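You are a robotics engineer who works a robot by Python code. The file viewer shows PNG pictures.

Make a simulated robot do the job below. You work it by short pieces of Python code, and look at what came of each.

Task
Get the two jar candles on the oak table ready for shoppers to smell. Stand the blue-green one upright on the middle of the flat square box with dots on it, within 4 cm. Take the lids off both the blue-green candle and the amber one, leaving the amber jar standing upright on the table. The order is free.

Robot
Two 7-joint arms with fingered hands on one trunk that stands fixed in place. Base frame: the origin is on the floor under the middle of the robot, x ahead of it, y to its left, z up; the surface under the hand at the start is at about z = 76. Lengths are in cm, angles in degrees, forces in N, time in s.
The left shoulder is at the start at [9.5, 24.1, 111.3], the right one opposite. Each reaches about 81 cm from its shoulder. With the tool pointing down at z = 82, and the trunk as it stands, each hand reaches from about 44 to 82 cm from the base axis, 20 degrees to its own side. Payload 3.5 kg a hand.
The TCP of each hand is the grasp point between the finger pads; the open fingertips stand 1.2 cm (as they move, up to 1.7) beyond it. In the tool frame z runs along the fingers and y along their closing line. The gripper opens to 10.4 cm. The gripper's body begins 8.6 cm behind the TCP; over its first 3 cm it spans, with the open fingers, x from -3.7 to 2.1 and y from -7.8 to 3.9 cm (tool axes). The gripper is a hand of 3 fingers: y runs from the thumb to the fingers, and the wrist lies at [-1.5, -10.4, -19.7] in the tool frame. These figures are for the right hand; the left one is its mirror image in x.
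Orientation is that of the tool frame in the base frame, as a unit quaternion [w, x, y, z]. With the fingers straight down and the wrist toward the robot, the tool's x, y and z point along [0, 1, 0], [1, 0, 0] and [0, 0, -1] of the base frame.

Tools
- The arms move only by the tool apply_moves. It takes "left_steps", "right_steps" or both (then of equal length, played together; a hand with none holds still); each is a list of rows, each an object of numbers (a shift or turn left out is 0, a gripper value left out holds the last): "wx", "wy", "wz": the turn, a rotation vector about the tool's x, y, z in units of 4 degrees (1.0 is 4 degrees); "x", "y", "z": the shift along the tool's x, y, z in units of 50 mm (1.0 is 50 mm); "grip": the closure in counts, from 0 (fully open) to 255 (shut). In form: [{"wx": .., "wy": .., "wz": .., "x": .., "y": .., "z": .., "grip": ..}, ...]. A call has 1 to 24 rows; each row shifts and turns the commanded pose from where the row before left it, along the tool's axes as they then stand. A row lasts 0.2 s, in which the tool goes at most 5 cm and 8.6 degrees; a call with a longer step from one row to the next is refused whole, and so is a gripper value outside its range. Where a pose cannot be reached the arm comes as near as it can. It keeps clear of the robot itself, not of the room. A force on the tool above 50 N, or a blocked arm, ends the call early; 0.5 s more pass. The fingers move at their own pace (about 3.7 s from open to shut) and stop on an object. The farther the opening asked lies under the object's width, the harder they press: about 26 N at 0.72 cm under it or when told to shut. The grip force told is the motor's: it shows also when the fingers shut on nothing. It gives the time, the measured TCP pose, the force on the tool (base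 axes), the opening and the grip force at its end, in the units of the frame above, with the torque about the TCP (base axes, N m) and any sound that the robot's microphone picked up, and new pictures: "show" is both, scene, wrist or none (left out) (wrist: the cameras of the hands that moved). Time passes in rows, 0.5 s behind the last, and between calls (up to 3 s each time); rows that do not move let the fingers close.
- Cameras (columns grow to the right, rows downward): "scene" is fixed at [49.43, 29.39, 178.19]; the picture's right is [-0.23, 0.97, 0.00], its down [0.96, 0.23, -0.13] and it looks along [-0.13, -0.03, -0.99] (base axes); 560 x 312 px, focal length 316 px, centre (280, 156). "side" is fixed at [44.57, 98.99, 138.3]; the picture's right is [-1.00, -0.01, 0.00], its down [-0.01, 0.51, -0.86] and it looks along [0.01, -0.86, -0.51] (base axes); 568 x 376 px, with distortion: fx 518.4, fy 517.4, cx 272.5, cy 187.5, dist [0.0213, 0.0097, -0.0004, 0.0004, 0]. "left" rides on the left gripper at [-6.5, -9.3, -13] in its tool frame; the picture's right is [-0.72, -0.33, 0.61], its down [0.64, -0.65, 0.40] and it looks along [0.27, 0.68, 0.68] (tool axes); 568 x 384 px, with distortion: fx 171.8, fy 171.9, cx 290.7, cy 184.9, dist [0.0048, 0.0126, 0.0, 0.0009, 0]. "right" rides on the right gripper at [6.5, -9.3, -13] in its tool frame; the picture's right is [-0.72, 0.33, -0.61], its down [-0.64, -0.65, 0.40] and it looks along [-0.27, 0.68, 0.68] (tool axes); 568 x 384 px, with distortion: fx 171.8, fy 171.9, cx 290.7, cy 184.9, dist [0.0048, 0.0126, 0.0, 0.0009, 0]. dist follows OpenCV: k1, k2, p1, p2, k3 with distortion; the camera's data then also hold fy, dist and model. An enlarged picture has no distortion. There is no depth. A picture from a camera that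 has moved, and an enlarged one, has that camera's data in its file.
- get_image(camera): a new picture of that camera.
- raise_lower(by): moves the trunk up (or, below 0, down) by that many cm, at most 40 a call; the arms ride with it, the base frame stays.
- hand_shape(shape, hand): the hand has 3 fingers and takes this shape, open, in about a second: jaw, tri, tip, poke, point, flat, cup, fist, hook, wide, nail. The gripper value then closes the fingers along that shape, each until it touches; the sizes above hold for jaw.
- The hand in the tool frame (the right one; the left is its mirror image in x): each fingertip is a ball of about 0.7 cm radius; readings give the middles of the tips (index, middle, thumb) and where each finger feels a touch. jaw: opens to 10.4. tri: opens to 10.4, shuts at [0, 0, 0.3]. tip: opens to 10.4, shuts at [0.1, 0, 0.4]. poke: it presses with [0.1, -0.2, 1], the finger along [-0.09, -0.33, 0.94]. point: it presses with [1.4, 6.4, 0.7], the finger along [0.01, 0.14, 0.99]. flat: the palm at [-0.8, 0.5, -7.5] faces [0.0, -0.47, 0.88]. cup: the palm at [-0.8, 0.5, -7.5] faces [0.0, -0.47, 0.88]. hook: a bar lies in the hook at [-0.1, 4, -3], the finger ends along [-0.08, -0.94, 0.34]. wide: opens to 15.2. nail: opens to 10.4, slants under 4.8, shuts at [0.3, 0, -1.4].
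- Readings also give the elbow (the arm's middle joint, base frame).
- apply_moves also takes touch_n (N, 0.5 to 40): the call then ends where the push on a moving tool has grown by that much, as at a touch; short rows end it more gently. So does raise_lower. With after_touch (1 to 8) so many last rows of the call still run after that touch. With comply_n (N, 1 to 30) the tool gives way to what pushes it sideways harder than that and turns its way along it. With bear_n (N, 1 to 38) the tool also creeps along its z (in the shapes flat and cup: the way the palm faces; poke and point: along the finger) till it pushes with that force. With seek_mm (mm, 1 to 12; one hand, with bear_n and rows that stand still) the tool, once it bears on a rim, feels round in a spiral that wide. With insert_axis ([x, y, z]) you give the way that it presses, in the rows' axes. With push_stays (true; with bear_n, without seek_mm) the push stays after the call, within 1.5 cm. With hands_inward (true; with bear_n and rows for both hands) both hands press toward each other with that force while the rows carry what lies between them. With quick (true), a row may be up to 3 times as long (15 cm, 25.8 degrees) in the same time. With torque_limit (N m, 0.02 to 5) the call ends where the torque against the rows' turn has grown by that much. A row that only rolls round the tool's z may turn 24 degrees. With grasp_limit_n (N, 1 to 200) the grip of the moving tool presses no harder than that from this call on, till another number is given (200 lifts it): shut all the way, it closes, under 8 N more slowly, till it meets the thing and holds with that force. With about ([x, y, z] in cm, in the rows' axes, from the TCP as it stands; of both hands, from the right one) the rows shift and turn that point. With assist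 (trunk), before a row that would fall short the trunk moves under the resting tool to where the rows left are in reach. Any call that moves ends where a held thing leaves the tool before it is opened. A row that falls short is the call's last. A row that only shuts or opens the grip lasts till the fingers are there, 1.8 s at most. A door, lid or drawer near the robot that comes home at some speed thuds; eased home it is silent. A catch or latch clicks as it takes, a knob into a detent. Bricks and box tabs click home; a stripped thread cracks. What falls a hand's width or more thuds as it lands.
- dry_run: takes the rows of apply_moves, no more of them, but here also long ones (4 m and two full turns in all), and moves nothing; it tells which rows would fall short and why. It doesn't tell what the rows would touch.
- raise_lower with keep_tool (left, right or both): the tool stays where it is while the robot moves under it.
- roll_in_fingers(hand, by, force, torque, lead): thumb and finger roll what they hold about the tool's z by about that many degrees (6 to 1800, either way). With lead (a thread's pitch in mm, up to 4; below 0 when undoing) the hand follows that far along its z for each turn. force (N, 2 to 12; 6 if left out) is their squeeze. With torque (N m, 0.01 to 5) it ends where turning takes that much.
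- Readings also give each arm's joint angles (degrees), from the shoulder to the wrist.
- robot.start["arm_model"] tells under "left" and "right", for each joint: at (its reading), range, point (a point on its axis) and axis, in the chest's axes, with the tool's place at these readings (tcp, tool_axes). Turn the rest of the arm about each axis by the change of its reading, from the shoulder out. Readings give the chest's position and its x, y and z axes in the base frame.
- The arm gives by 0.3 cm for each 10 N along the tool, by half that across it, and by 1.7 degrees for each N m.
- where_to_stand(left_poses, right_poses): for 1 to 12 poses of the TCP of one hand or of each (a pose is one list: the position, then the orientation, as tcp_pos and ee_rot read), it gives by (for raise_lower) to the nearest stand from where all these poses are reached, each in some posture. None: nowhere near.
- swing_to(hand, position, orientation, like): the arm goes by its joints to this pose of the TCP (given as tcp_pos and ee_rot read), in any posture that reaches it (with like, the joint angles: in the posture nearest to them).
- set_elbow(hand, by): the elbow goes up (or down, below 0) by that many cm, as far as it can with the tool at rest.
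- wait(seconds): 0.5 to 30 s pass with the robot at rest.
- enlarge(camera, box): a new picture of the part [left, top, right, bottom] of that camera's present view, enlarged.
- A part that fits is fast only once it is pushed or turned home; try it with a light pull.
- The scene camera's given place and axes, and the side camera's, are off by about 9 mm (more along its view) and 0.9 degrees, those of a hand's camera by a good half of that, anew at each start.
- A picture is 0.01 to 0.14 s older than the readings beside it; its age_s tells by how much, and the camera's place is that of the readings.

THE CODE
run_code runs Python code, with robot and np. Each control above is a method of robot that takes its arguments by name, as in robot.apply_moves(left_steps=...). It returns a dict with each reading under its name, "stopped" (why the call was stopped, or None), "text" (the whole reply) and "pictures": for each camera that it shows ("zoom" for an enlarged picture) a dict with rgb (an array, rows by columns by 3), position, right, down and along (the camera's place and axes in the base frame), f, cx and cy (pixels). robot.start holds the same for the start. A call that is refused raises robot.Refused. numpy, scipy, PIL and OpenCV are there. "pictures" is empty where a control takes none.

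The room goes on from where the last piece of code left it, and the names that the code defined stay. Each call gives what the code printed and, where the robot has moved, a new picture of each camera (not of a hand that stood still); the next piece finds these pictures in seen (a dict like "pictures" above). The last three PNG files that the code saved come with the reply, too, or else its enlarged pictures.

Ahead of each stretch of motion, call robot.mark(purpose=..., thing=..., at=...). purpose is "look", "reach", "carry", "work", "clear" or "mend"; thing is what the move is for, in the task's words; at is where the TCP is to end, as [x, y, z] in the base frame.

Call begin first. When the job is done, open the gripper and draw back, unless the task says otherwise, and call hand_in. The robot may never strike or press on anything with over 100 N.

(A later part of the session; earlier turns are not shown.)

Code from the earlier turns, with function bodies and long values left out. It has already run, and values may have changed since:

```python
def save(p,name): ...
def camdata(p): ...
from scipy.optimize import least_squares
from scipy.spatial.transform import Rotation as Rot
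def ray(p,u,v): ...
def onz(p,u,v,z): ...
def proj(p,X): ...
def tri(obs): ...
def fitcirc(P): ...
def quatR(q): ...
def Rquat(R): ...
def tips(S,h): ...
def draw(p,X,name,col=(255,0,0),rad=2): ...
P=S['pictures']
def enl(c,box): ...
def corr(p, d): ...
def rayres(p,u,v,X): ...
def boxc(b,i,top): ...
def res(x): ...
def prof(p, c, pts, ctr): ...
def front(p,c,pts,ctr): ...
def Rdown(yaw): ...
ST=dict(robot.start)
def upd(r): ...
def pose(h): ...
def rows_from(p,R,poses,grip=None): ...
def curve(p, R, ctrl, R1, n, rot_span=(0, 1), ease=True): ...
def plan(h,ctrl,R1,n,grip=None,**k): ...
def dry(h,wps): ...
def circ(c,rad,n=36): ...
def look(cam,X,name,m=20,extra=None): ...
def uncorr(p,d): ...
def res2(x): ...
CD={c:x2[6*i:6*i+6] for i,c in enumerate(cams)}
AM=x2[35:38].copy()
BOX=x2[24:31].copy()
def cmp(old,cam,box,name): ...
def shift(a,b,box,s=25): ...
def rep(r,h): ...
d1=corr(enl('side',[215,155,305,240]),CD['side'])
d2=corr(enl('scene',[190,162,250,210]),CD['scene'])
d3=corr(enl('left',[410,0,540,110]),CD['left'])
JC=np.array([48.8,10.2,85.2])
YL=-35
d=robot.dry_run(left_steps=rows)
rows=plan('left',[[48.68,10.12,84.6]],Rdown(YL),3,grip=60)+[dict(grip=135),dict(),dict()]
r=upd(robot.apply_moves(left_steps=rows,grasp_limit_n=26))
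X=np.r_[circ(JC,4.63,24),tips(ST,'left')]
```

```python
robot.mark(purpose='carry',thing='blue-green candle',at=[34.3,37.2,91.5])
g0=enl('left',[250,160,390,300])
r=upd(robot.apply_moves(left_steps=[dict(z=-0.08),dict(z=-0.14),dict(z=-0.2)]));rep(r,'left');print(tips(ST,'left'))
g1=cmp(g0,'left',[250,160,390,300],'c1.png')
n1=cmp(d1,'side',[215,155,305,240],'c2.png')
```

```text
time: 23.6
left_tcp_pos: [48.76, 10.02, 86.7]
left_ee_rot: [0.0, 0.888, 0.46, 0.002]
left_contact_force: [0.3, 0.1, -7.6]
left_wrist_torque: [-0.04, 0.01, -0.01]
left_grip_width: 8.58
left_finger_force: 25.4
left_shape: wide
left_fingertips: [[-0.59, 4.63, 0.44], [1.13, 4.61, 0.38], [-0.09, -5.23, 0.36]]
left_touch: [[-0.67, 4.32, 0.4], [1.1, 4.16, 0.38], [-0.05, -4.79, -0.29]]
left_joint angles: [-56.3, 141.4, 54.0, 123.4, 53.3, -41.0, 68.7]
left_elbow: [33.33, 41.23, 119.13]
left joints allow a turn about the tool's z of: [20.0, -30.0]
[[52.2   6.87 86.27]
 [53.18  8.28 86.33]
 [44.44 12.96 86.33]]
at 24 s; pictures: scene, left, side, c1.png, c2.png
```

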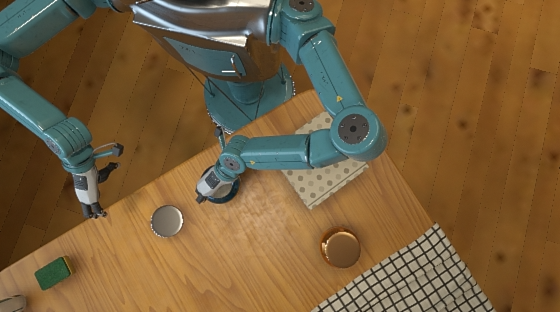

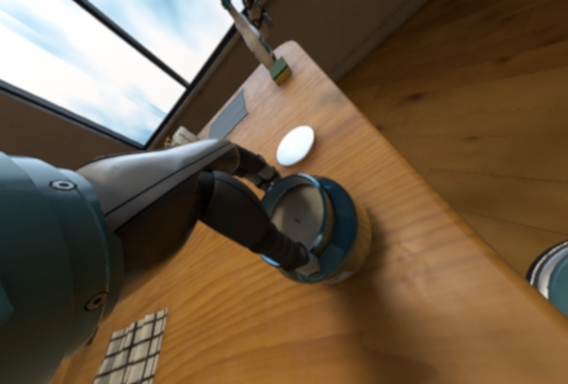

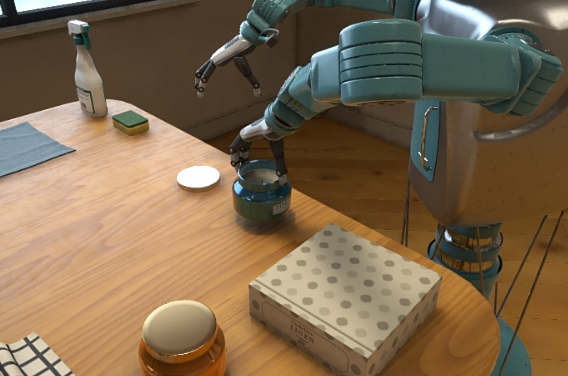

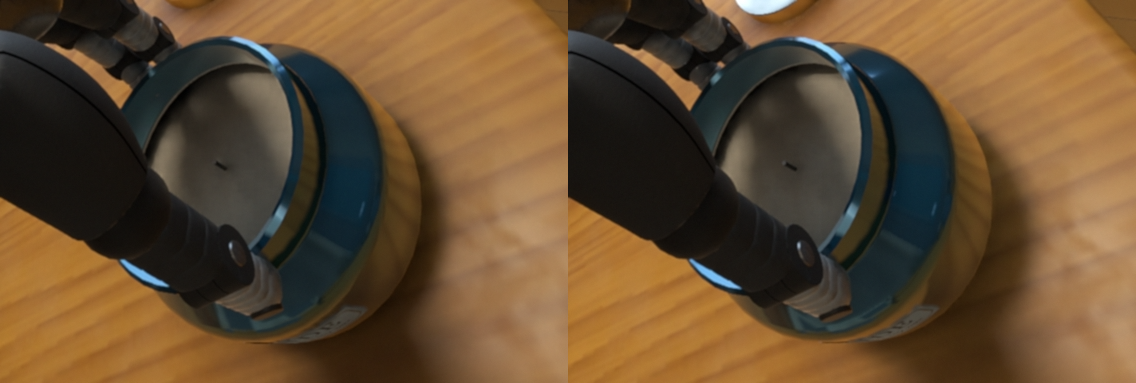

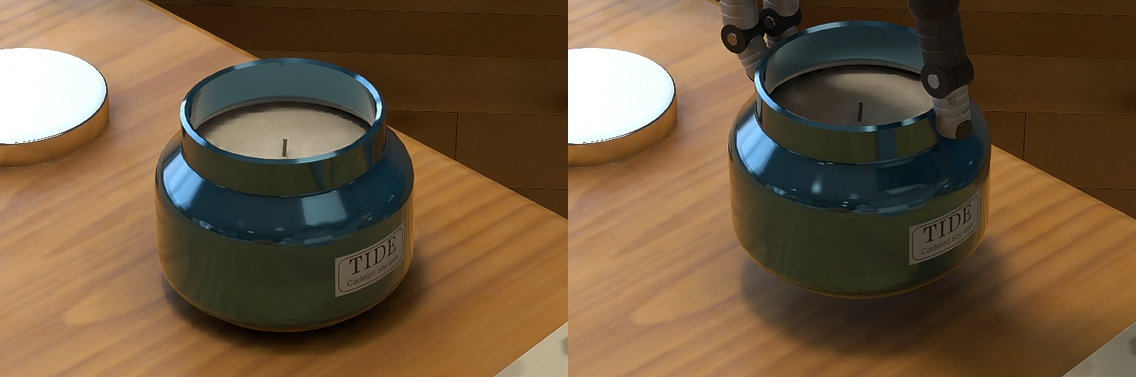

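```python
p,R=pose('left');tgt=np.r_[BOX[:2],92.7]-Rdown(YL)@np.array([0.1,-0.3,0])
cv=curve(p,R,[[48.5,10.5,97],[40,27,95.5],tgt+[0.5,-1,3],tgt],Rdown(YL),16)
c_,s_=np.cos(np.radians(BOX[2])),np.sin(np.radians(BOX[2]))
def boxdist(q):
    w=q[:2]-BOX[:2];l=np.abs([c_*w[0]+s_*w[1],-s_*w[0]+c_*w[1]])-10.9;return np.linalg.norm(np.maximum(l,0))
print([(q.round(1).tolist(),round(float(boxdist(q)),1)) for q,_ in cv])
assert all(q[2]>92.6 or boxdist(q)>9 for q,_ in cv)
rows=rows_from(p,R,cv);d=robot.dry_run(left_steps=rows+[dict(z=0.4)]);print(d['text'])
if 'every row is in reach' in d['text']:
    r=upd(robot.apply_moves(left_steps=rows));rep(r,'left')
    if not r['stopped']:
        r=upd(robot.apply_moves(left_steps=[dict(z=0.04)]*10,touch_n=5));rep(r,'left')
    g1=cmp(g0,'left',[250,160,390,300],'c1.png');save(enl('side',[230,195,460,376]),'c2.png')
```

```text
[([48.7, 10.1, 87.7], 17.9), ([48.4, 10.7, 89.4], 17.3), ([47.7, 12.0, 91.3], 15.9), ([46.8, 13.8, 92.7], 14.0), ([45.7, 15.8, 93.6], 11.9), ([44.6, 17.9, 94.3], 9.7), ([43.5, 20.1, 94.7], 7.5), ([42.4, 22.2, 95.0], 5.2), ([41.2, 24.4, 95.2], 2.9), ([40.1, 26.6, 95.2], 0.6), ([38.9, 28.7, 95.2], 0.0), ([37.7, 30.9, 95.1], 0.0), ([36.6, 33.1, 94.8], 0.0), ([35.4, 35.2, 94.2], 0.0), ([34.6, 36.6, 93.5], 0.0), ([34.4, 37.2, 92.7], 0.0)]
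every row is in reach
left fingertips at the last pose, as now bent (base frame): [[37.8, 34.0, 90.3], [38.7, 35.4, 90.3], [30.0, 40.2, 90.4]]
time: 27.3
left_tcp_pos: [34.24, 37.36, 92.62]
left_ee_rot: [0.001, 0.887, 0.463, -0.001]
left_contact_force: [0.4, 1.4, -6.6]
left_wrist_torque: [0.0, -0.03, 0.01]
left_grip_width: 8.6
left_finger_force: 26.5
left_shape: wide
left_fingertips: [[-0.65, 4.66, 0.43], [1.13, 4.61, 0.38], [-0.03, -5.44, 0.28]]
left_touch: [[-0.58, 4.25, 0.39], [1.04, 4.02, 0.35], [0.1, -4.84, -0.18]]
left_joint angles: [-25.2, 58.9, 57.4, 136.9, 91.5, -81.7, -11.6]
left_elbow: [2.66, 51.06, 99.41]
left joints allow a turn about the tool's z of: [190.0, -10.0]
time: 29.1
left_tcp_pos: [34.31, 37.13, 91.84]
left_ee_rot: [-0.001, 0.886, 0.463, -0.001]
left_contact_force: [-0.7, -0.4, -5.2]
left_wrist_torque: [0.08, 0.1, 0.05]
left_grip_width: 8.61
left_finger_force: 26.2
left_shape: wide
left_fingertips: [[-0.65, 4.66, 0.43], [1.13, 4.61, 0.38], [-0.03, -5.44, 0.28]]
left_touch: [[-0.66, 4.32, 0.4], [1.04, 4.1, 0.39], [-0.02, -4.83, -0.26]]
left_joint angles: [-25.6, 58.4, 55.8, 137.3, 89.9, -80.7, -11.7]
left_elbow: [2.41, 50.99, 99.56]
left joints allow a turn about the tool's z of: [190.0, -10.0]
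stopped in row 7 (left hand): the force on the tool changed by as much as was asked; the commanded pose now lies on the row's line, as far along as the tool got
at 29 s; pictures: scene, left, side, c1.png, c2.png
```

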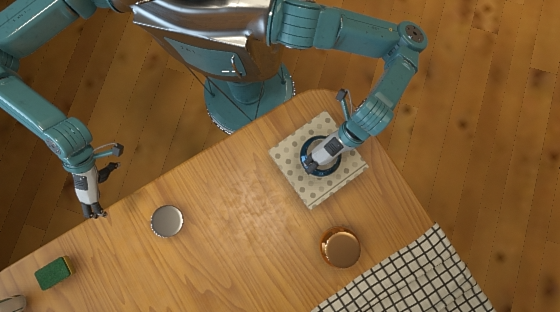

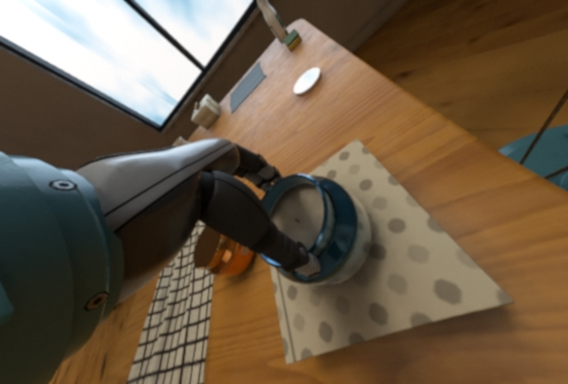

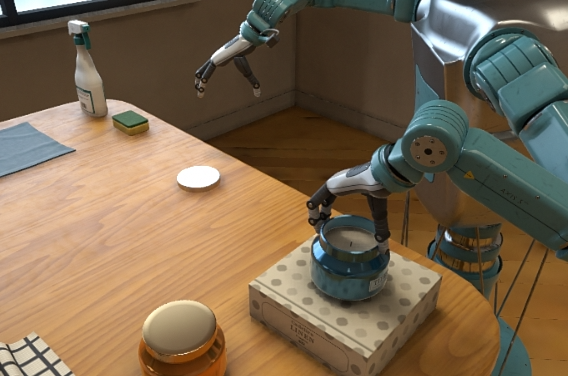

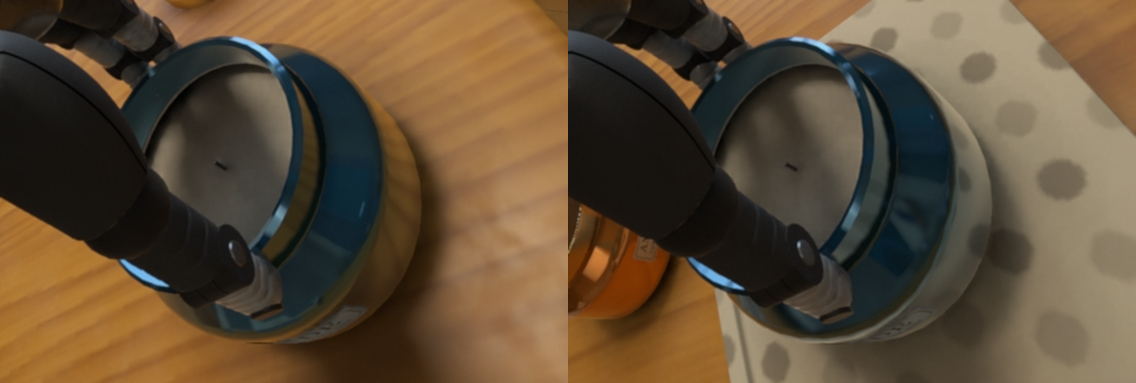

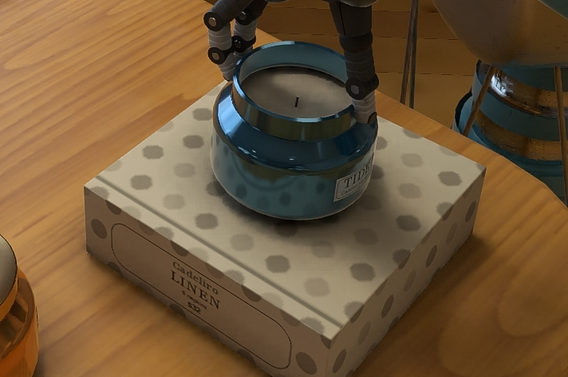

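```python
sc=corr(P['scene'],CD['scene'])
print('left edge',[onz(sc,u,v,76.3).round(1).tolist() for u,v in[(348,102),(400,173),(437,223)]])
print(proj(sc,[[47.5,61,76.3]]))
for ya,yb in((25,40),(30,45),(20,30)):
    dry('left',[([34.3,37.1,95],YL),([46,43,97],0),([58.3,49.55,92],ya),([58.3,49.55,84.8],ya),([58.3,49.55,90],ya),([47.5,61,87],yb),([47.5,61,77],yb),([45,60,98],yb)])
YA=25
p,R=pose('left');tg=np.r_[AM[:2],87.4]-Rdown(YA)@np.array([0.12,0,0])
cv=curve(p+[0,0,-0.15],R,[p+[0,0,7.5],[46,43,97],tg+[0,0,11],tg],Rdown(YA),14,rot_span=(0.1,0.88))
for q,Q in cv:
    T=q+np.array([[-.6,6.8,0],[1.1,6.8,0],[0,-6.9,0]])@Q.T
    print(q.round(1),np.linalg.norm(T[:,:2]-BOX[:2],axis=1).round(1))
rows=[dict(z=0.03),dict(grip=50)]+rows_from(p+[0,0,-0.15],R,cv,50)
print(max(abs(w.get('wz',0))*4 for w in rows));print(robot.dry_run(left_steps=rows)['text'])
```

```text
left edge [[12.1, 43.3, 76.3], [31.4, 64.5, 76.3], [44.2, 78.7, 76.3]]
[[379.71 219.99]]
every row is in reach
left fingertips at the last pose, as now bent (base frame): [[48.9, 62.5, 97.5], [47.8, 63.8, 97.5], [40.9, 56.5, 97.6]]
every row is in reach
left fingertips at the last pose, as now bent (base frame): [[48.7, 62.8, 97.5], [47.5, 64.0, 97.5], [41.2, 56.2, 97.6]]
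every row is in reach
left fingertips at the last pose, as now bent (base frame): [[49.3, 61.8, 97.5], [48.5, 63.2, 97.5], [40.3, 57.3, 97.6]]
[34.4 37.2 92.8] [7.2 7.2 6.6]
[35.3 37.6 94.7] [7.6 7.8 6.2]
[37.4 38.7 96.1] [9.3 9.8 5.4]
[39.8 39.9 96.8] [11.7 12.4  5.3]
[42.3 41.2 97.1] [14.6 15.3  6. ]
[44.8 42.5 97.1] [17.6 18.3  7.4]
[47.3 43.8 96.9] [20.6 21.2  9.3]
[49.8 45.1 96.5] [23.6 24.1 11.5]
[52.2 46.3 95.7] [26.6 27.  13.8]
[54.5 47.5 94.6] [29.3 29.6 16. ]
[56.5 48.6 92.9] [31.7 31.9 18.1]
[57.8 49.3 90.6] [33.3 33.3 19.6]
[58.3 49.5 88.5] [33.8 33.8 20.1]
[58.3 49.5 87.4] [33.8 33.9 20.1]
6.235065615490838
every row is in reach
left fingertips at the last pose, as now bent (base frame): [[62.7, 50.9, 87.0], [62.0, 52.4, 87.0], [53.4, 47.2, 87.1]]
at 29 s; pictures: scene, side
```

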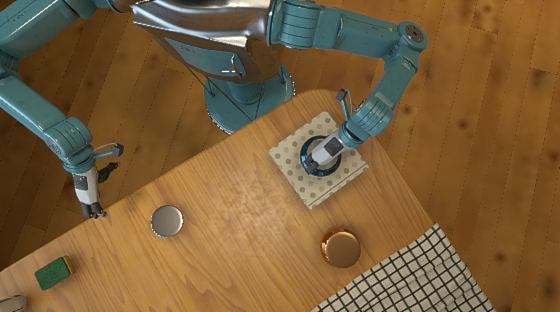

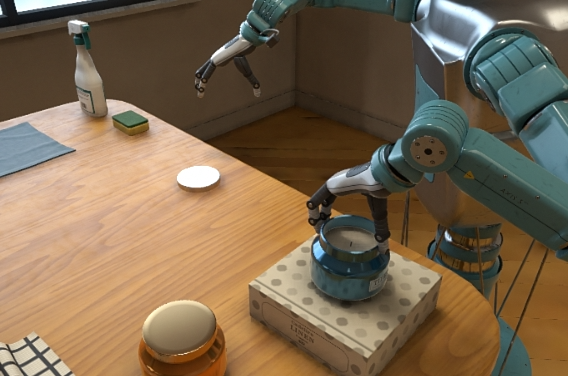

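```python
AMD=robot.start['arm_model']
def fk(h,q):
    m=AMD[h];R=np.eye(3);t=np.zeros(3);pts=[]
    for i in range(7):
        a=np.array(m['axis'][i]);pt=np.array(m['point'][i]);pts.append(R@pt+t)
        Ri=Rot.from_rotvec(a/np.linalg.norm(a)*np.radians(q[i]-m['at'][i])).as_matrix()
        t=t+R@(pt-Ri@pt);R=R@Ri
    Cx=np.array(ST['chest axes']).T;c=np.array(ST['chest position'])
    return Cx@(R@np.array(m['tcp'])+t)+c,Cx@R@np.array(m['tool_axes']).T,np.array(pts)@Cx.T+c
q0=np.array(ST['left_joint angles']);print(fk('left',q0))
def ik(h,q,pos,R,ez=None):
    rg=np.array(AMD[h]['range'])
    def f(v):
        a,B,pts=fk(h,v);e=[] if ez is None else [(pts[3,2]-ez)*0.2]
        return np.r_[a-pos,np.degrees(Rot.from_matrix(R.T@B).as_rotvec())*.5,(v-q)*0.003,e]
    s=least_squares(f,np.clip(q,rg[:,0]+1.1,rg[:,1]-1.1),bounds=(rg[:,0]+1,rg[:,1]-1));return s.x,np.linalg.norm(s.fun[:6])
def clear(pts):
    L=np.r_[np.linspace(pts[1],pts[3],20),np.linspace(pts[3],pts[5],20)]
    return np.hypot(np.maximum(np.linalg.norm(L[:,:2]-BOX[:2],axis=1)-5,0),np.maximum(L[:,2]-92,0)).min()
q=q0.copy()
path=cv+[(np.array([58.3,49.55,84.8]),Rdown(25)),(np.array([58.3,49.55,89]),Rdown(25)),(np.array([53,55,89]),Rdown(33)),(np.array([47.5,61,85]),Rdown(40)),(np.array([47.5,61,77.3]),Rdown(40))]
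for a,B in path:
    q,e=ik('left',q,a,B);pts=fk('left',q)[2];print(a.round(1),q.round(0),round(e,2),'elbow',pts[3].round(1),'clear',clear(pts).round(1))
for a,B in(path[14],path[-1]):
    for ez in (90,95,100,105,110):
        qq,e=ik('left',q,a,B,ez);pts=fk('left',qq)[2];print(a,qq.round(0),round(e,2),pts[3].round(1),clear(pts).round(1))
```

```text
(array([34.39, 37.17, 91.84]), array([[ 0.57,  0.82, -0.  ],
       [ 0.82, -0.57,  0.  ],
       [-0.  , -0.  , -1.  ]]), array([[  9.58,  17.39, 111.33],
       [  9.58,  24.09, 111.33],
       [  6.68,  31.79, 107.57],
       [  2.43,  51.02,  99.43],
       [ 11.04,  50.64, 103.07],
       [ 26.74,  44.36, 111.59],
       [ 29.44,  42.47, 107.18]]))
[34.4 37.2 92.8] [-25.  59.  57. 137.  91. -82. -11.] 0.0 elbow [ 2.8 51.3 99.8] clear 20.5
[35.3 37.6 94.7] [-23.  63.  58. 135.  94. -83. -10.] 0.0 elbow [  4.1  52.1 101. ] clear 21.7
[37.4 38.7 96.1] [-22.  67.  58. 132.  92. -81.  -4.] 0.0 elbow [  5.6  52.9 102.8] clear 22.6
[39.8 39.9 96.8] [-22.  72.  56. 128.  89. -79.   2.] 0.0 elbow [  6.9  53.5 104.5] clear 23.1
[42.3 41.2 97.1] [-22.  76.  54. 124.  86. -75.   8.] 0.0 elbow [  8.2  53.9 106.3] clear 23.4
[44.8 42.5 97.1] [-23.  81.  52. 120.  83. -72.  14.] 0.0 elbow [  9.6  54.2 108.2] clear 23.6
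[47.3 43.8 96.9] [-24.  86.  49. 116.  80. -68.  21.] 0.0 elbow [ 11.1  54.3 110.2] clear 23.8
[49.8 45.1 96.5] [-27.  91.  47. 112.  78. -64.  27.] 0.0 elbow [ 12.8  54.2 112.2] clear 23.9
[52.2 46.3 95.7] [-30.  97.  46. 107.  76. -61.  35.] 0.0 elbow [ 14.8  53.8 114.1] clear 23.8
[54.5 47.5 94.6] [-34. 102.  45. 102.  74. -57.  42.] 0.0 elbow [ 16.9  53.2 115.6] clear 23.4
[56.5 48.6 92.9] [-39. 107.  44.  97.  72. -54.  50.] 0.0 elbow [ 19.2  52.4 116.5] clear 22.6
[57.8 49.3 90.6] [-43. 111.  43.  93.  70. -51.  57.] 0.0 elbow [ 21.   51.6 116.6] clear 21.1
[58.3 49.5 88.5] [-47. 112.  43.  91.  69. -48.  59.] 0.0 elbow [ 21.8  51.4 116.2] clear 19.6
[58.3 49.5 87.4] [-48. 112.  42.  91.  68. -46.  60.] 0.0 elbow [ 22.1  51.3 116. ] clear 18.8
[58.3 49.6 84.8] [-52. 113.  42.  90.  65. -43.  63.] 0.0 elbow [ 22.8  51.1 115.3] clear 16.8
[58.3 49.6 89. ] [-46. 112.  43.  91.  69. -48.  58.] 0.0 elbow [ 21.7  51.4 116.3] clear 20.0
[53 55 89] [-41.  99.  44.  96.  63. -56.  58.] 0.0 elbow [ 16.   53.6 113.5] clear 19.9
[47.5 61.  85. ] [-42.  87.  44.  96.  57. -55.  56.] 0.0 elbow [ 11.   54.3 109.8] clear 18.5
[47.5 61.  77.3] [-55.  94.  37.  90.  51. -39.  71.] 0.0 elbow [ 14.2  54.  110.8] clear 14.4
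[58.3  49.55 84.8 ] [-65. 109.  60.  90.  61. -48.  60.] 0.23 [ 21.7  51.8 112.6] 16.4
[58.3  49.55 84.8 ] [-65. 109.  60.  90.  61. -48.  59.] 0.18 [ 21.7  51.8 112.6] 16.4
[58.3  49.55 84.8 ] [-65. 109.  60.  90.  61. -48.  59.] 0.13 [ 21.8  51.8 112.7] 16.4
[58.3  49.55 84.8 ] [-65. 109.  60.  90.  61. -48.  59.] 0.08 [ 21.9  51.8 112.7] 16.4
[58.3  49.55 84.8 ] [-65. 109.  60.  90.  62. -48.  59.] 0.03 [ 21.9  51.7 112.7] 16.5
[47.5 61.  77.3] [-65.  93.  49.  91.  50. -40.  70.] 0.23 [ 13.7  54.1 110.3] 14.4
[47.5 61.  77.3] [-65.  93.  49.  91.  50. -40.  70.] 0.17 [ 13.7  54.1 110.3] 14.4
[47.5 61.  77.3] [-65.  93.  48.  91.  50. -40.  70.] 0.12 [ 13.8  54.1 110.3] 14.4
[47.5 61.  77.3] [-65.  94.  48.  90.  50. -40.  70.] 0.06 [ 13.9  54.1 110.4] 14.4
[47.5 61.  77.3] [-65.  94.  48.  90.  51. -40.  70.] 0.0 [ 14.   54.1 110.4] 14.4
at 29 s; pictures: none, as the robot has not moved
```

```python
robot.mark(purpose='clear',thing='blue-green candle',at=[34.3,37.1,91.7])
r=upd(robot.apply_moves(left_steps=[dict(z=0.03),dict(grip=50)]));rep(r,'left')
if ST['left_grip_width']>11:
    robot.mark(purpose='reach',thing='lid of the amber candle',at=[float(tg[0]),float(tg[1]),85.0])
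    p,R=pose('left')
    r=upd(robot.apply_moves(left_steps=plan('left',[p+[0,0,7.5],[46,43,97],tg+[0,0,11],tg],Rdown(YA),14,grip=50,rot_span=(0.1,0.88))));rep(r,'left');print(tips(ST,'left'))
    X=np.r_[circ(AM,4.97,24),tips(ST,'left')]
    c1=look('left',X,'c1.png');c2=look('side',X,'c2.png');c3=look('scene',X,'c3.png',m=8)
```

```text
time: 31.1
left_tcp_pos: [34.36, 37.06, 91.62]
left_ee_rot: [0.0, 0.887, 0.462, 0.0]
left_contact_force: [0.2, -0.3, 0.0]
left_wrist_torque: [0.0, 0.0, -0.05]
left_grip_width: 12.27
left_finger_force: 0.1
left_shape: wide
left_fingertips: [[-0.76, 6.85, -0.29], [1.12, 6.8, -0.12], [-0.05, -6.84, -0.33]]
left_joint angles: [-25.7, 58.1, 55.5, 137.3, 89.6, -80.3, -12.2]
left_elbow: [1.94, 51.0, 99.26]
left joints allow a turn about the tool's z of: [190.0, -10.0]
time: 34.4
left_tcp_pos: [58.15, 49.55, 87.34]
left_ee_rot: [0.001, 0.537, 0.843, -0.001]
left_contact_force: [0.4, 0.3, -0.1]
left_wrist_torque: [0.0, 0.01, 0.01]
left_grip_width: 12.27
left_finger_force: 0.0
left_shape: wide
left_fingertips: [[-0.58, 6.83, -0.22], [1.12, 6.8, -0.12], [0.07, -6.76, -0.4]]
left_joint angles: [-46.1, 113.0, 38.8, 90.8, 68.5, -44.6, 60.5]
left_elbow: [22.15, 51.22, 116.5]
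left joints allow a turn about the tool's z of: [80.0, -90.0]
[[64.58 51.91 87.56]
 [63.84 53.44 87.45]
 [51.99 46.76 87.74]]
at 34 s; pictures: scene, left, side, c1.png, c2.png, c3.png
```

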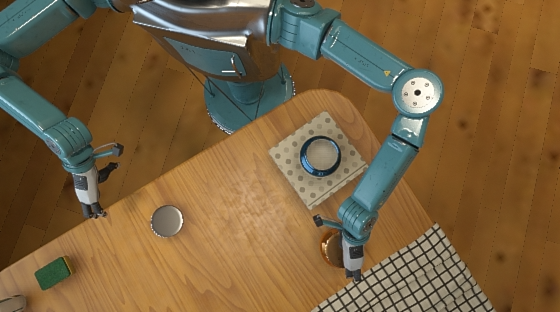

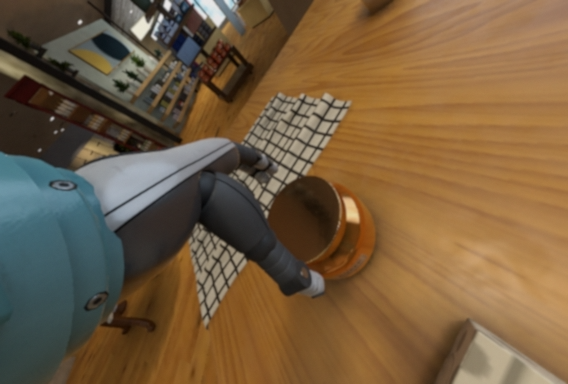

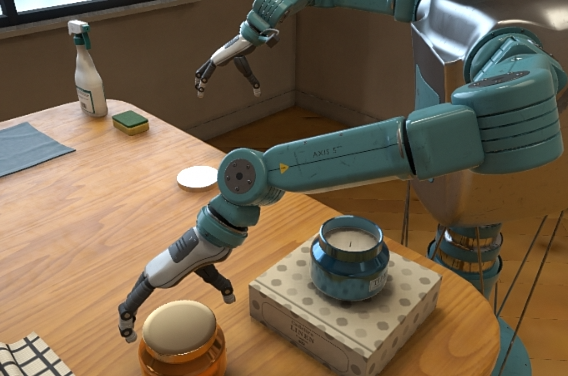

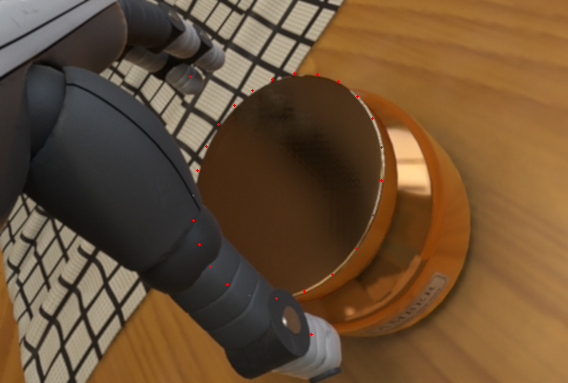

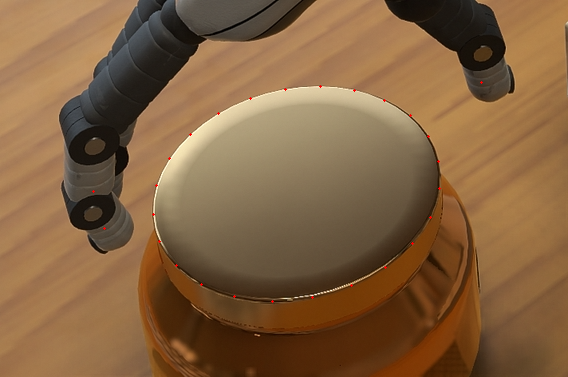

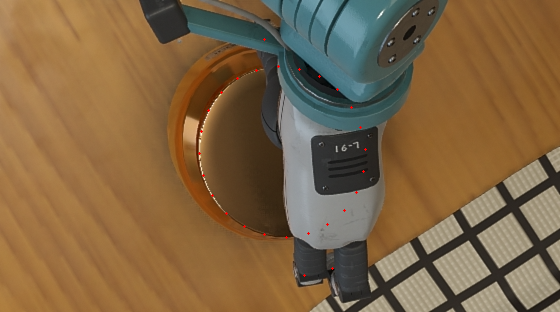

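```python
rows=plan('left',[[58.27,49.52,84.95]],Rdown(YA),3,grip=50)+[dict(grip=115),dict(),dict()]
r=upd(robot.apply_moves(left_steps=rows,grasp_limit_n=14));rep(r,'left');print(tips(ST,'left'))
if 9.0<ST['left_grip_width']<10 and ST['left_finger_force']>10:
    robot.mark(purpose='work',thing='lid of the amber candle',at=[58.27,49.52,87.7])
    r=upd(robot.apply_moves(left_steps=[dict(z=-0.04)]*3));rep(r,'left')
    if 'pop' in r['text'] and ST['left_contact_force'][2]>-3.5:
        r=upd(robot.apply_moves(left_steps=[dict(z=-0.11)]*4,touch_n=7));rep(r,'left')
X=np.r_[circ(AM+[0,0,2.7],4.96,4),circ(AM-[0,0,9],6,8),tips(ST,'left')]
c1=look('left',X,'c1.png');c2=look('side',X,'c2.png',m=8)
```

```text
time: 36.8
left_tcp_pos: [58.48, 49.63, 85.0]
left_ee_rot: [0.002, 0.537, 0.843, -0.002]
left_contact_force: [2.1, 1.6, 2.2]
left_mean force: [2.48, 1.64, 1.43]
left_wrist_torque: [-0.05, 0.05, 0.03]
left_grip_width: 9.33
left_finger_force: 13.8
left_shape: wide
left_fingertips: [[-0.58, 5.69, 0.32], [1.13, 5.38, 0.42], [0.0, -5.61, 0.25]]
left_touch: [[-0.75, 5.16, 0.03], [1.16, 4.93, 0.38], [-0.04, -4.94, -0.1]]
left_joint angles: [-49.7, 114.4, 38.2, 89.2, 66.7, -41.1, 63.3]
left_elbow: [22.89, 50.92, 116.21]
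left joints allow a turn about the tool's z of: [20.0, -90.0]
[[63.88 51.51 84.68]
 [62.88 52.93 84.57]
 [53.4  47.26 84.76]]
time: 37.9
left_tcp_pos: [58.36, 49.49, 85.7]
left_ee_rot: [0.002, 0.537, 0.843, -0.002]
left_contact_force: [0.0, 1.0, 0.1]
left_wrist_torque: [-0.01, 0.01, 0.03]
left_grip_width: 9.26
left_finger_force: 13.6
left_shape: wide
left_fingertips: [[-0.61, 5.5, 0.24], [1.12, 5.42, 0.29], [0.05, -5.58, 0.22]]
left_touch: [[-0.74, 5.04, 0.08], [1.07, 4.93, 0.4], [-0.03, -5.08, -0.08]]
left_joint angles: [-48.8, 114.2, 38.2, 89.6, 67.1, -41.9, 62.7]
left_elbow: [23.06, 50.88, 116.25]
left joints allow a turn about the tool's z of: [20.0, -90.0]
heard: pop
time: 39.1
left_tcp_pos: [58.42, 49.61, 87.75]
left_ee_rot: [0.002, 0.537, 0.843, -0.002]
left_contact_force: [0.0, 0.4, -1.1]
left_wrist_torque: [-0.01, 0.0, 0.0]
left_grip_width: 9.51
left_finger_force: 13.7
left_shape: wide
left_fingertips: [[-0.59, 5.47, 0.49], [1.13, 5.27, 0.32], [0.11, -5.7, 0.14]]
left_touch: [[-0.7, 4.99, 0.21], [1.08, 4.92, 0.37], [0.13, -5.08, 0.01]]
left_joint angles: [-45.5, 113.7, 38.5, 89.9, 69.8, -44.6, 59.7]
left_elbow: [22.38, 50.97, 116.93]
left joints allow a turn about the tool's z of: [80.0, -90.0]
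at 39 s; pictures: scene, left, side, c1.png, c2.png
```

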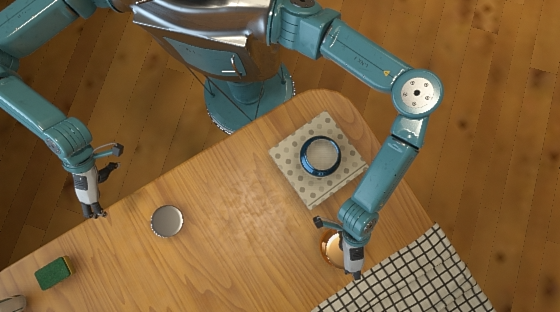

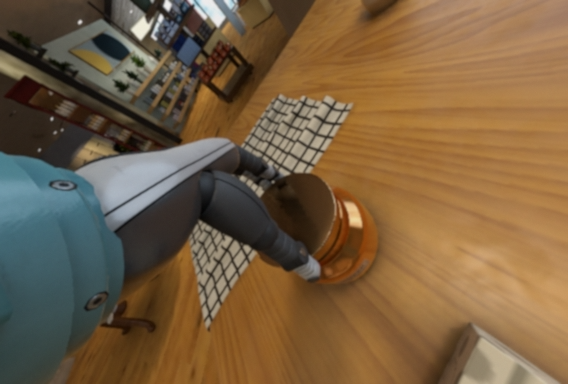

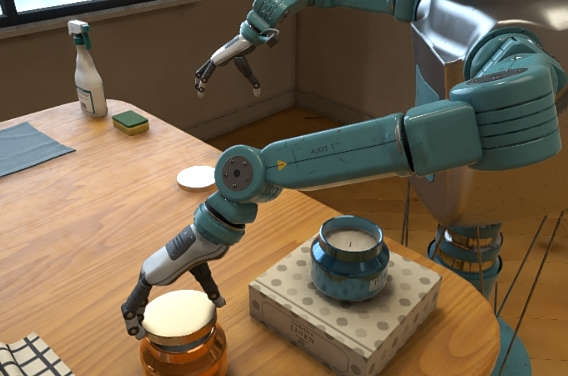

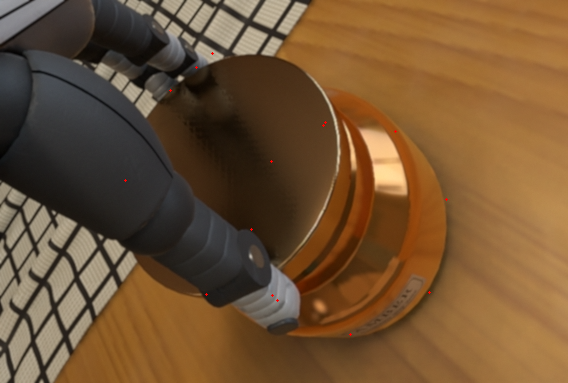

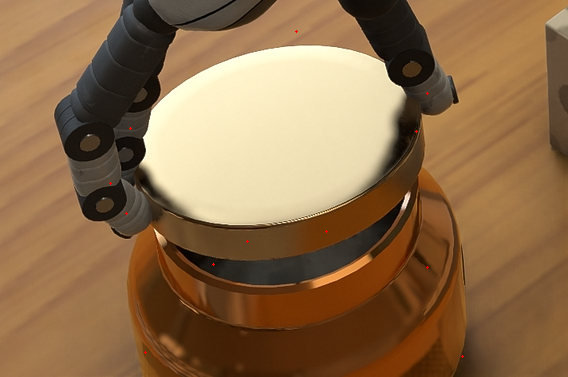

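```python
def fit3d(obs,c0,rad=4.97):
    def f(v):
        n=np.array([v[3],v[4],1]);n/=np.linalg.norm(n);r=[]
        for p,pts in obs:
            for u,w in pts:
                o,d=ray(p,u,w);X=o+d*((v[:3]-o)@n)/(d@n);r.append(np.linalg.norm(X-v[:3])-rad)
        return r
    s=least_squares(f,np.r_[c0,0,0]);n=np.r_[s.x[3:],1];return s.x[:3],n/np.linalg.norm(n),np.std(s.fun)
o1=(c1,[(250,55),(285,64),(315,87),(333,118),(339,155),(334,200),(319,240),(300,266),(215,61),(200,296),(165,286)])
o2=(c2,[(315,45),(270,49),(220,62),(180,86),(155,115),(143,175),(165,205),(205,221),(250,225),(300,219),(350,202),(395,170),(418,135),(360,51)])
p,R=pose('left')
for ob in([o1,o2],[o1],[o2]):
    c,n,e=fit3d(ob,p);print(c,n,np.degrees(np.arccos(n[2])).round(1),round(e,3),'tool',R.T@(c-p),R.T@n)
```

```text
[58.03 49.41 87.91] [ 0.05 -0.13  0.99] 8.2 0.095 tool [-0.01 -0.44 -0.16] [-0.15 -0.02 -0.99]
[58.12 49.7  87.43] [-0.06 -0.14  0.99] 9.0 0.049 tool [ 0.21 -0.24  0.32] [-0.11 -0.12 -0.99]
[58.32 48.36 86.84] [ 0.05 -0.11  0.99] 7.1 0.044 tool [-1.08 -0.62  0.92] [-0.13 -0.   -0.99]
at 39 s; pictures: none, as the robot has not moved
```

```python
nt=np.array([-0.135,-0.01,-0.99]);nt/=np.linalg.norm(nt)
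ax=np.cross(nt,[0,0,-1]);Rt=Rot.from_rotvec(ax/np.linalg.norm(ax)*np.arcsin(np.linalg.norm(ax))).as_matrix()
RP=Rdown(40)@Rt;print(RP@nt)
p,R=pose('left');cv=curve(p,R,[[56.5,51.5,91.5],[47,61.5,94],[47.3,61.2,78.8]],RP,10,rot_span=(0.05,0.8))
for q,_ in cv: assert q[2]>87.7 or (np.linalg.norm(q[:2]-AM[:2])>13 and boxdist(q)>13),q
rows=rows_from(p,R,cv);d=robot.dry_run(left_steps=rows+[dict(z=0.4)]);print(d['text'])
if 'every row is in reach' in d['text']:
    robot.mark(purpose='carry',thing='lid of the amber candle',at=[47.3,61.2,77.4])
    r=upd(robot.apply_moves(left_steps=rows));rep(r,'left')
    if not r['stopped']:
        p,R=pose('left')
        r=upd(robot.apply_moves(left_steps=rows_from(p,R,[(p-[0,0,0.25*(i+1)],R) for i in range(9)]),touch_n=3));rep(r,'left')
p,R=pose('left');X=np.r_[circ(p,6,4),tips(ST,'left')]
c1=look('left',X,'c1.png');c3=look('scene',X,'c3.png',m=12)
```

```text
[-0. -0.  1.]
every row is in reach
left fingertips at the last pose, as now bent (base frame): [[52.0, 64.1, 76.6], [50.7, 65.2, 76.5], [42.9, 57.4, 76.8]]
time: 41.6
left_tcp_pos: [47.07, 61.23, 78.92]
left_ee_rot: [0.056, 0.421, 0.905, -0.029]
left_contact_force: [-0.2, -0.2, 0.1]
left_wrist_torque: [-0.01, 0.01, -0.02]
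left_grip_width: 9.63
left_finger_force: 14.0
left_shape: wide
left_fingertips: [[-0.69, 5.62, 0.38], [1.03, 5.38, 0.45], [-0.02, -5.58, 0.26]]
left_touch: [[-0.66, 5.01, 0.12], [1.11, 4.9, 0.43], [0.0, -4.93, 0.0]]
left_joint angles: [-38.5, 87.6, 27.6, 90.2, 58.7, -37.3, 60.6]
left_elbow: [11.02, 54.23, 109.5]
left joints allow a turn about the tool's z of: [10.0, -100.0]
time: 43.8
left_tcp_pos: [47.17, 61.32, 77.33]
left_ee_rot: [0.056, 0.421, 0.905, -0.028]
left_contact_force: [-0.2, -0.4, 1.1]
left_wrist_torque: [-0.01, -0.08, 0.01]
left_grip_width: 9.63
left_finger_force: 14.0
left_shape: wide
left_fingertips: [[-0.69, 5.62, 0.38], [1.03, 5.38, 0.45], [-0.02, -5.58, 0.26]]
left_touch: [[-0.6, 5.02, 0.22], [1.11, 4.99, 0.59], [0.01, -5.0, 0.04]]
left_joint angles: [-40.9, 90.9, 24.0, 88.5, 57.3, -32.1, 66.0]
left_elbow: [12.22, 54.27, 110.22]
left joints allow a turn about the tool's z of: [10.0, -100.0]
stopped in row 8 (left hand): the force on the tool changed by as much as was asked; the commanded pose now lies on the row's line, as far along as the tool got
at 44 s; pictures: scene, left, side, c1.png, c3.png
```

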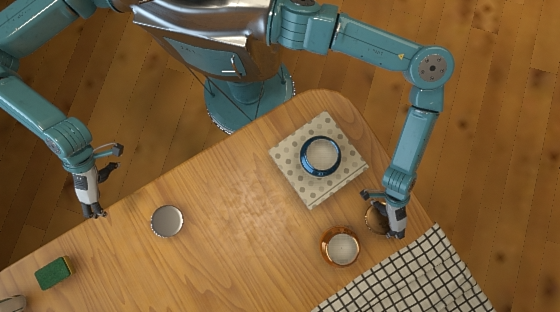

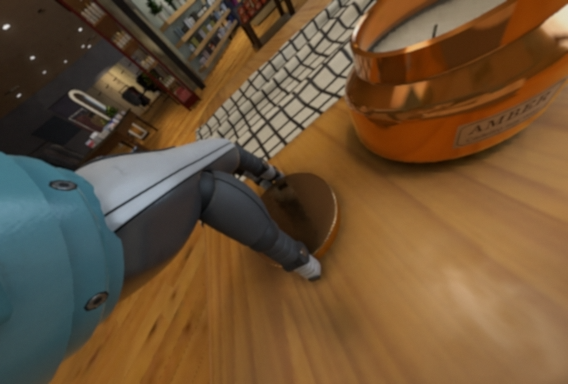

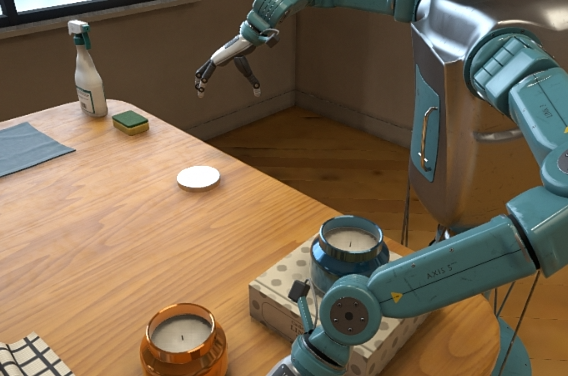

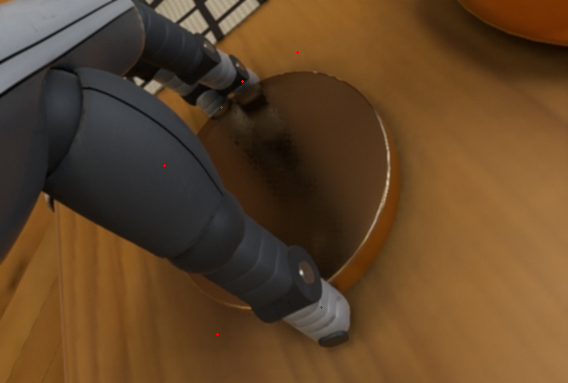

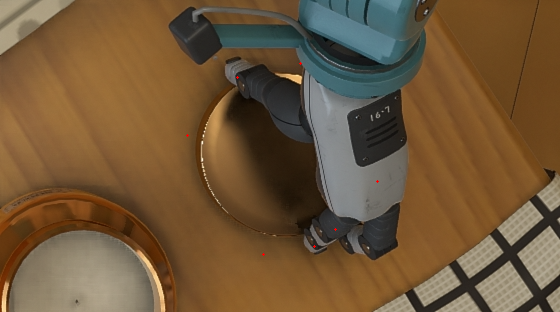

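```python
p,R=pose('left')
rows=[dict(grip=55)]+plan('left',[p+[0,0,12],[41,63,99]],Rdown(35),8,grip=55,rot_span=(0.25,1))
d=robot.dry_run(left_steps=rows);print(d['text'])
if 'every row is in reach' in d['text']:
    robot.mark(purpose='clear',thing='lid of the amber candle',at=[41,63,99])
    r=upd(robot.apply_moves(left_steps=rows));rep(r,'left')
bc=np.array([boxc(BOX,i,1) for i in range(4)])
X=np.r_[bc,circ(np.r_[BOX[:2],92.0],4.63,24),circ(np.r_[AM[:2],85.2],4.63,24)]
f1=corr(enl('scene',[255,100,425,280]),CD['scene']);draw(f1,X,'c1.png',rad=1)
f2=corr(enl('side',[125,195,460,376]),CD['side']);draw(f2,X,'c2.png',rad=1)
save(enl('left',[270,100,500,320]),'c3.png')
```

```text
every row is in reach
left fingertips at the last pose, as now bent (base frame): [[46.1, 65.6, 98.7], [44.9, 67.0, 98.7], [36.5, 59.8, 98.8]]
time: 47.5
left_tcp_pos: [40.83, 62.91, 99.06]
left_ee_rot: [0.0, 0.462, 0.887, -0.002]
left_contact_force: [-0.5, 0.2, 0.5]
left_wrist_torque: [-0.03, 0.02, -0.01]
left_grip_width: 11.97
left_finger_force: 0.1
left_shape: wide
left_fingertips: [[-0.55, 6.62, -0.14], [1.06, 6.69, -0.11], [-0.03, -6.73, -0.29]]
left_joint angles: [-26.4, 74.6, 65.7, 100.8, 64.0, -85.3, 27.6]
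left_elbow: [7.25, 53.75, 106.43]
left joints allow a turn about the tool's z of: [110.0, -150.0]
at 47 s; pictures: scene, left, side, c1.png, c2.png, c3.png
```

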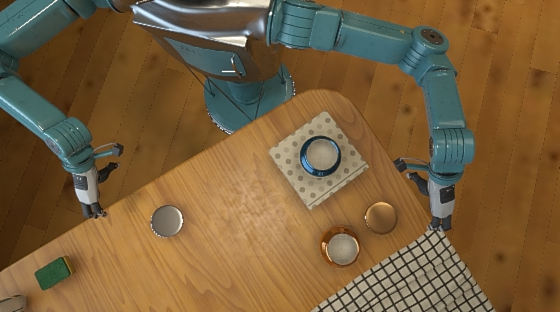

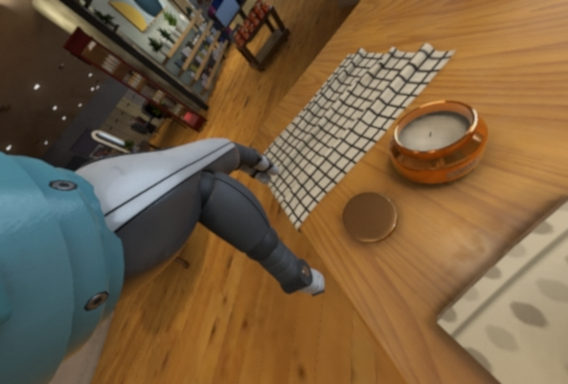

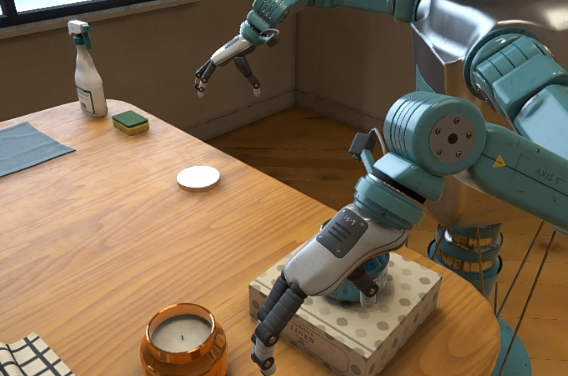

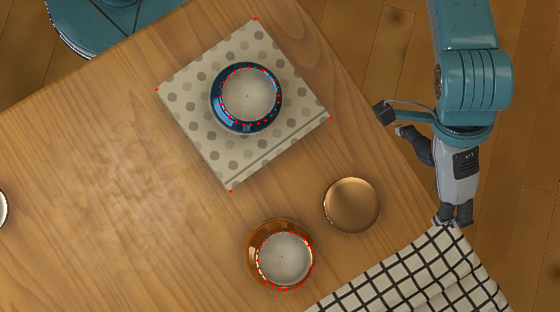

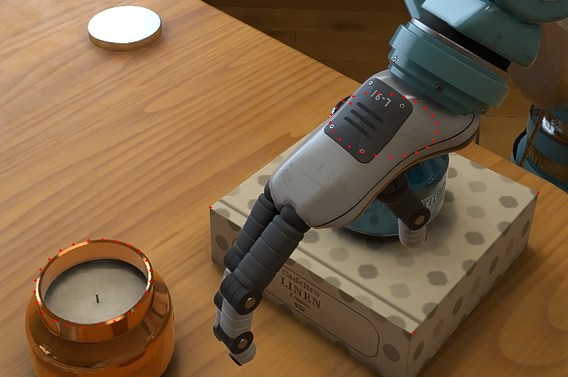

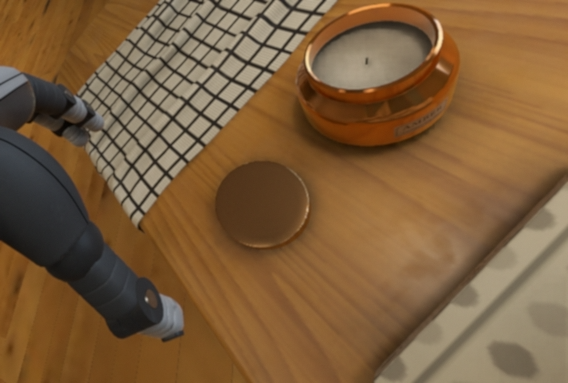

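Request:
hand_in()

```text
Handed in.
```

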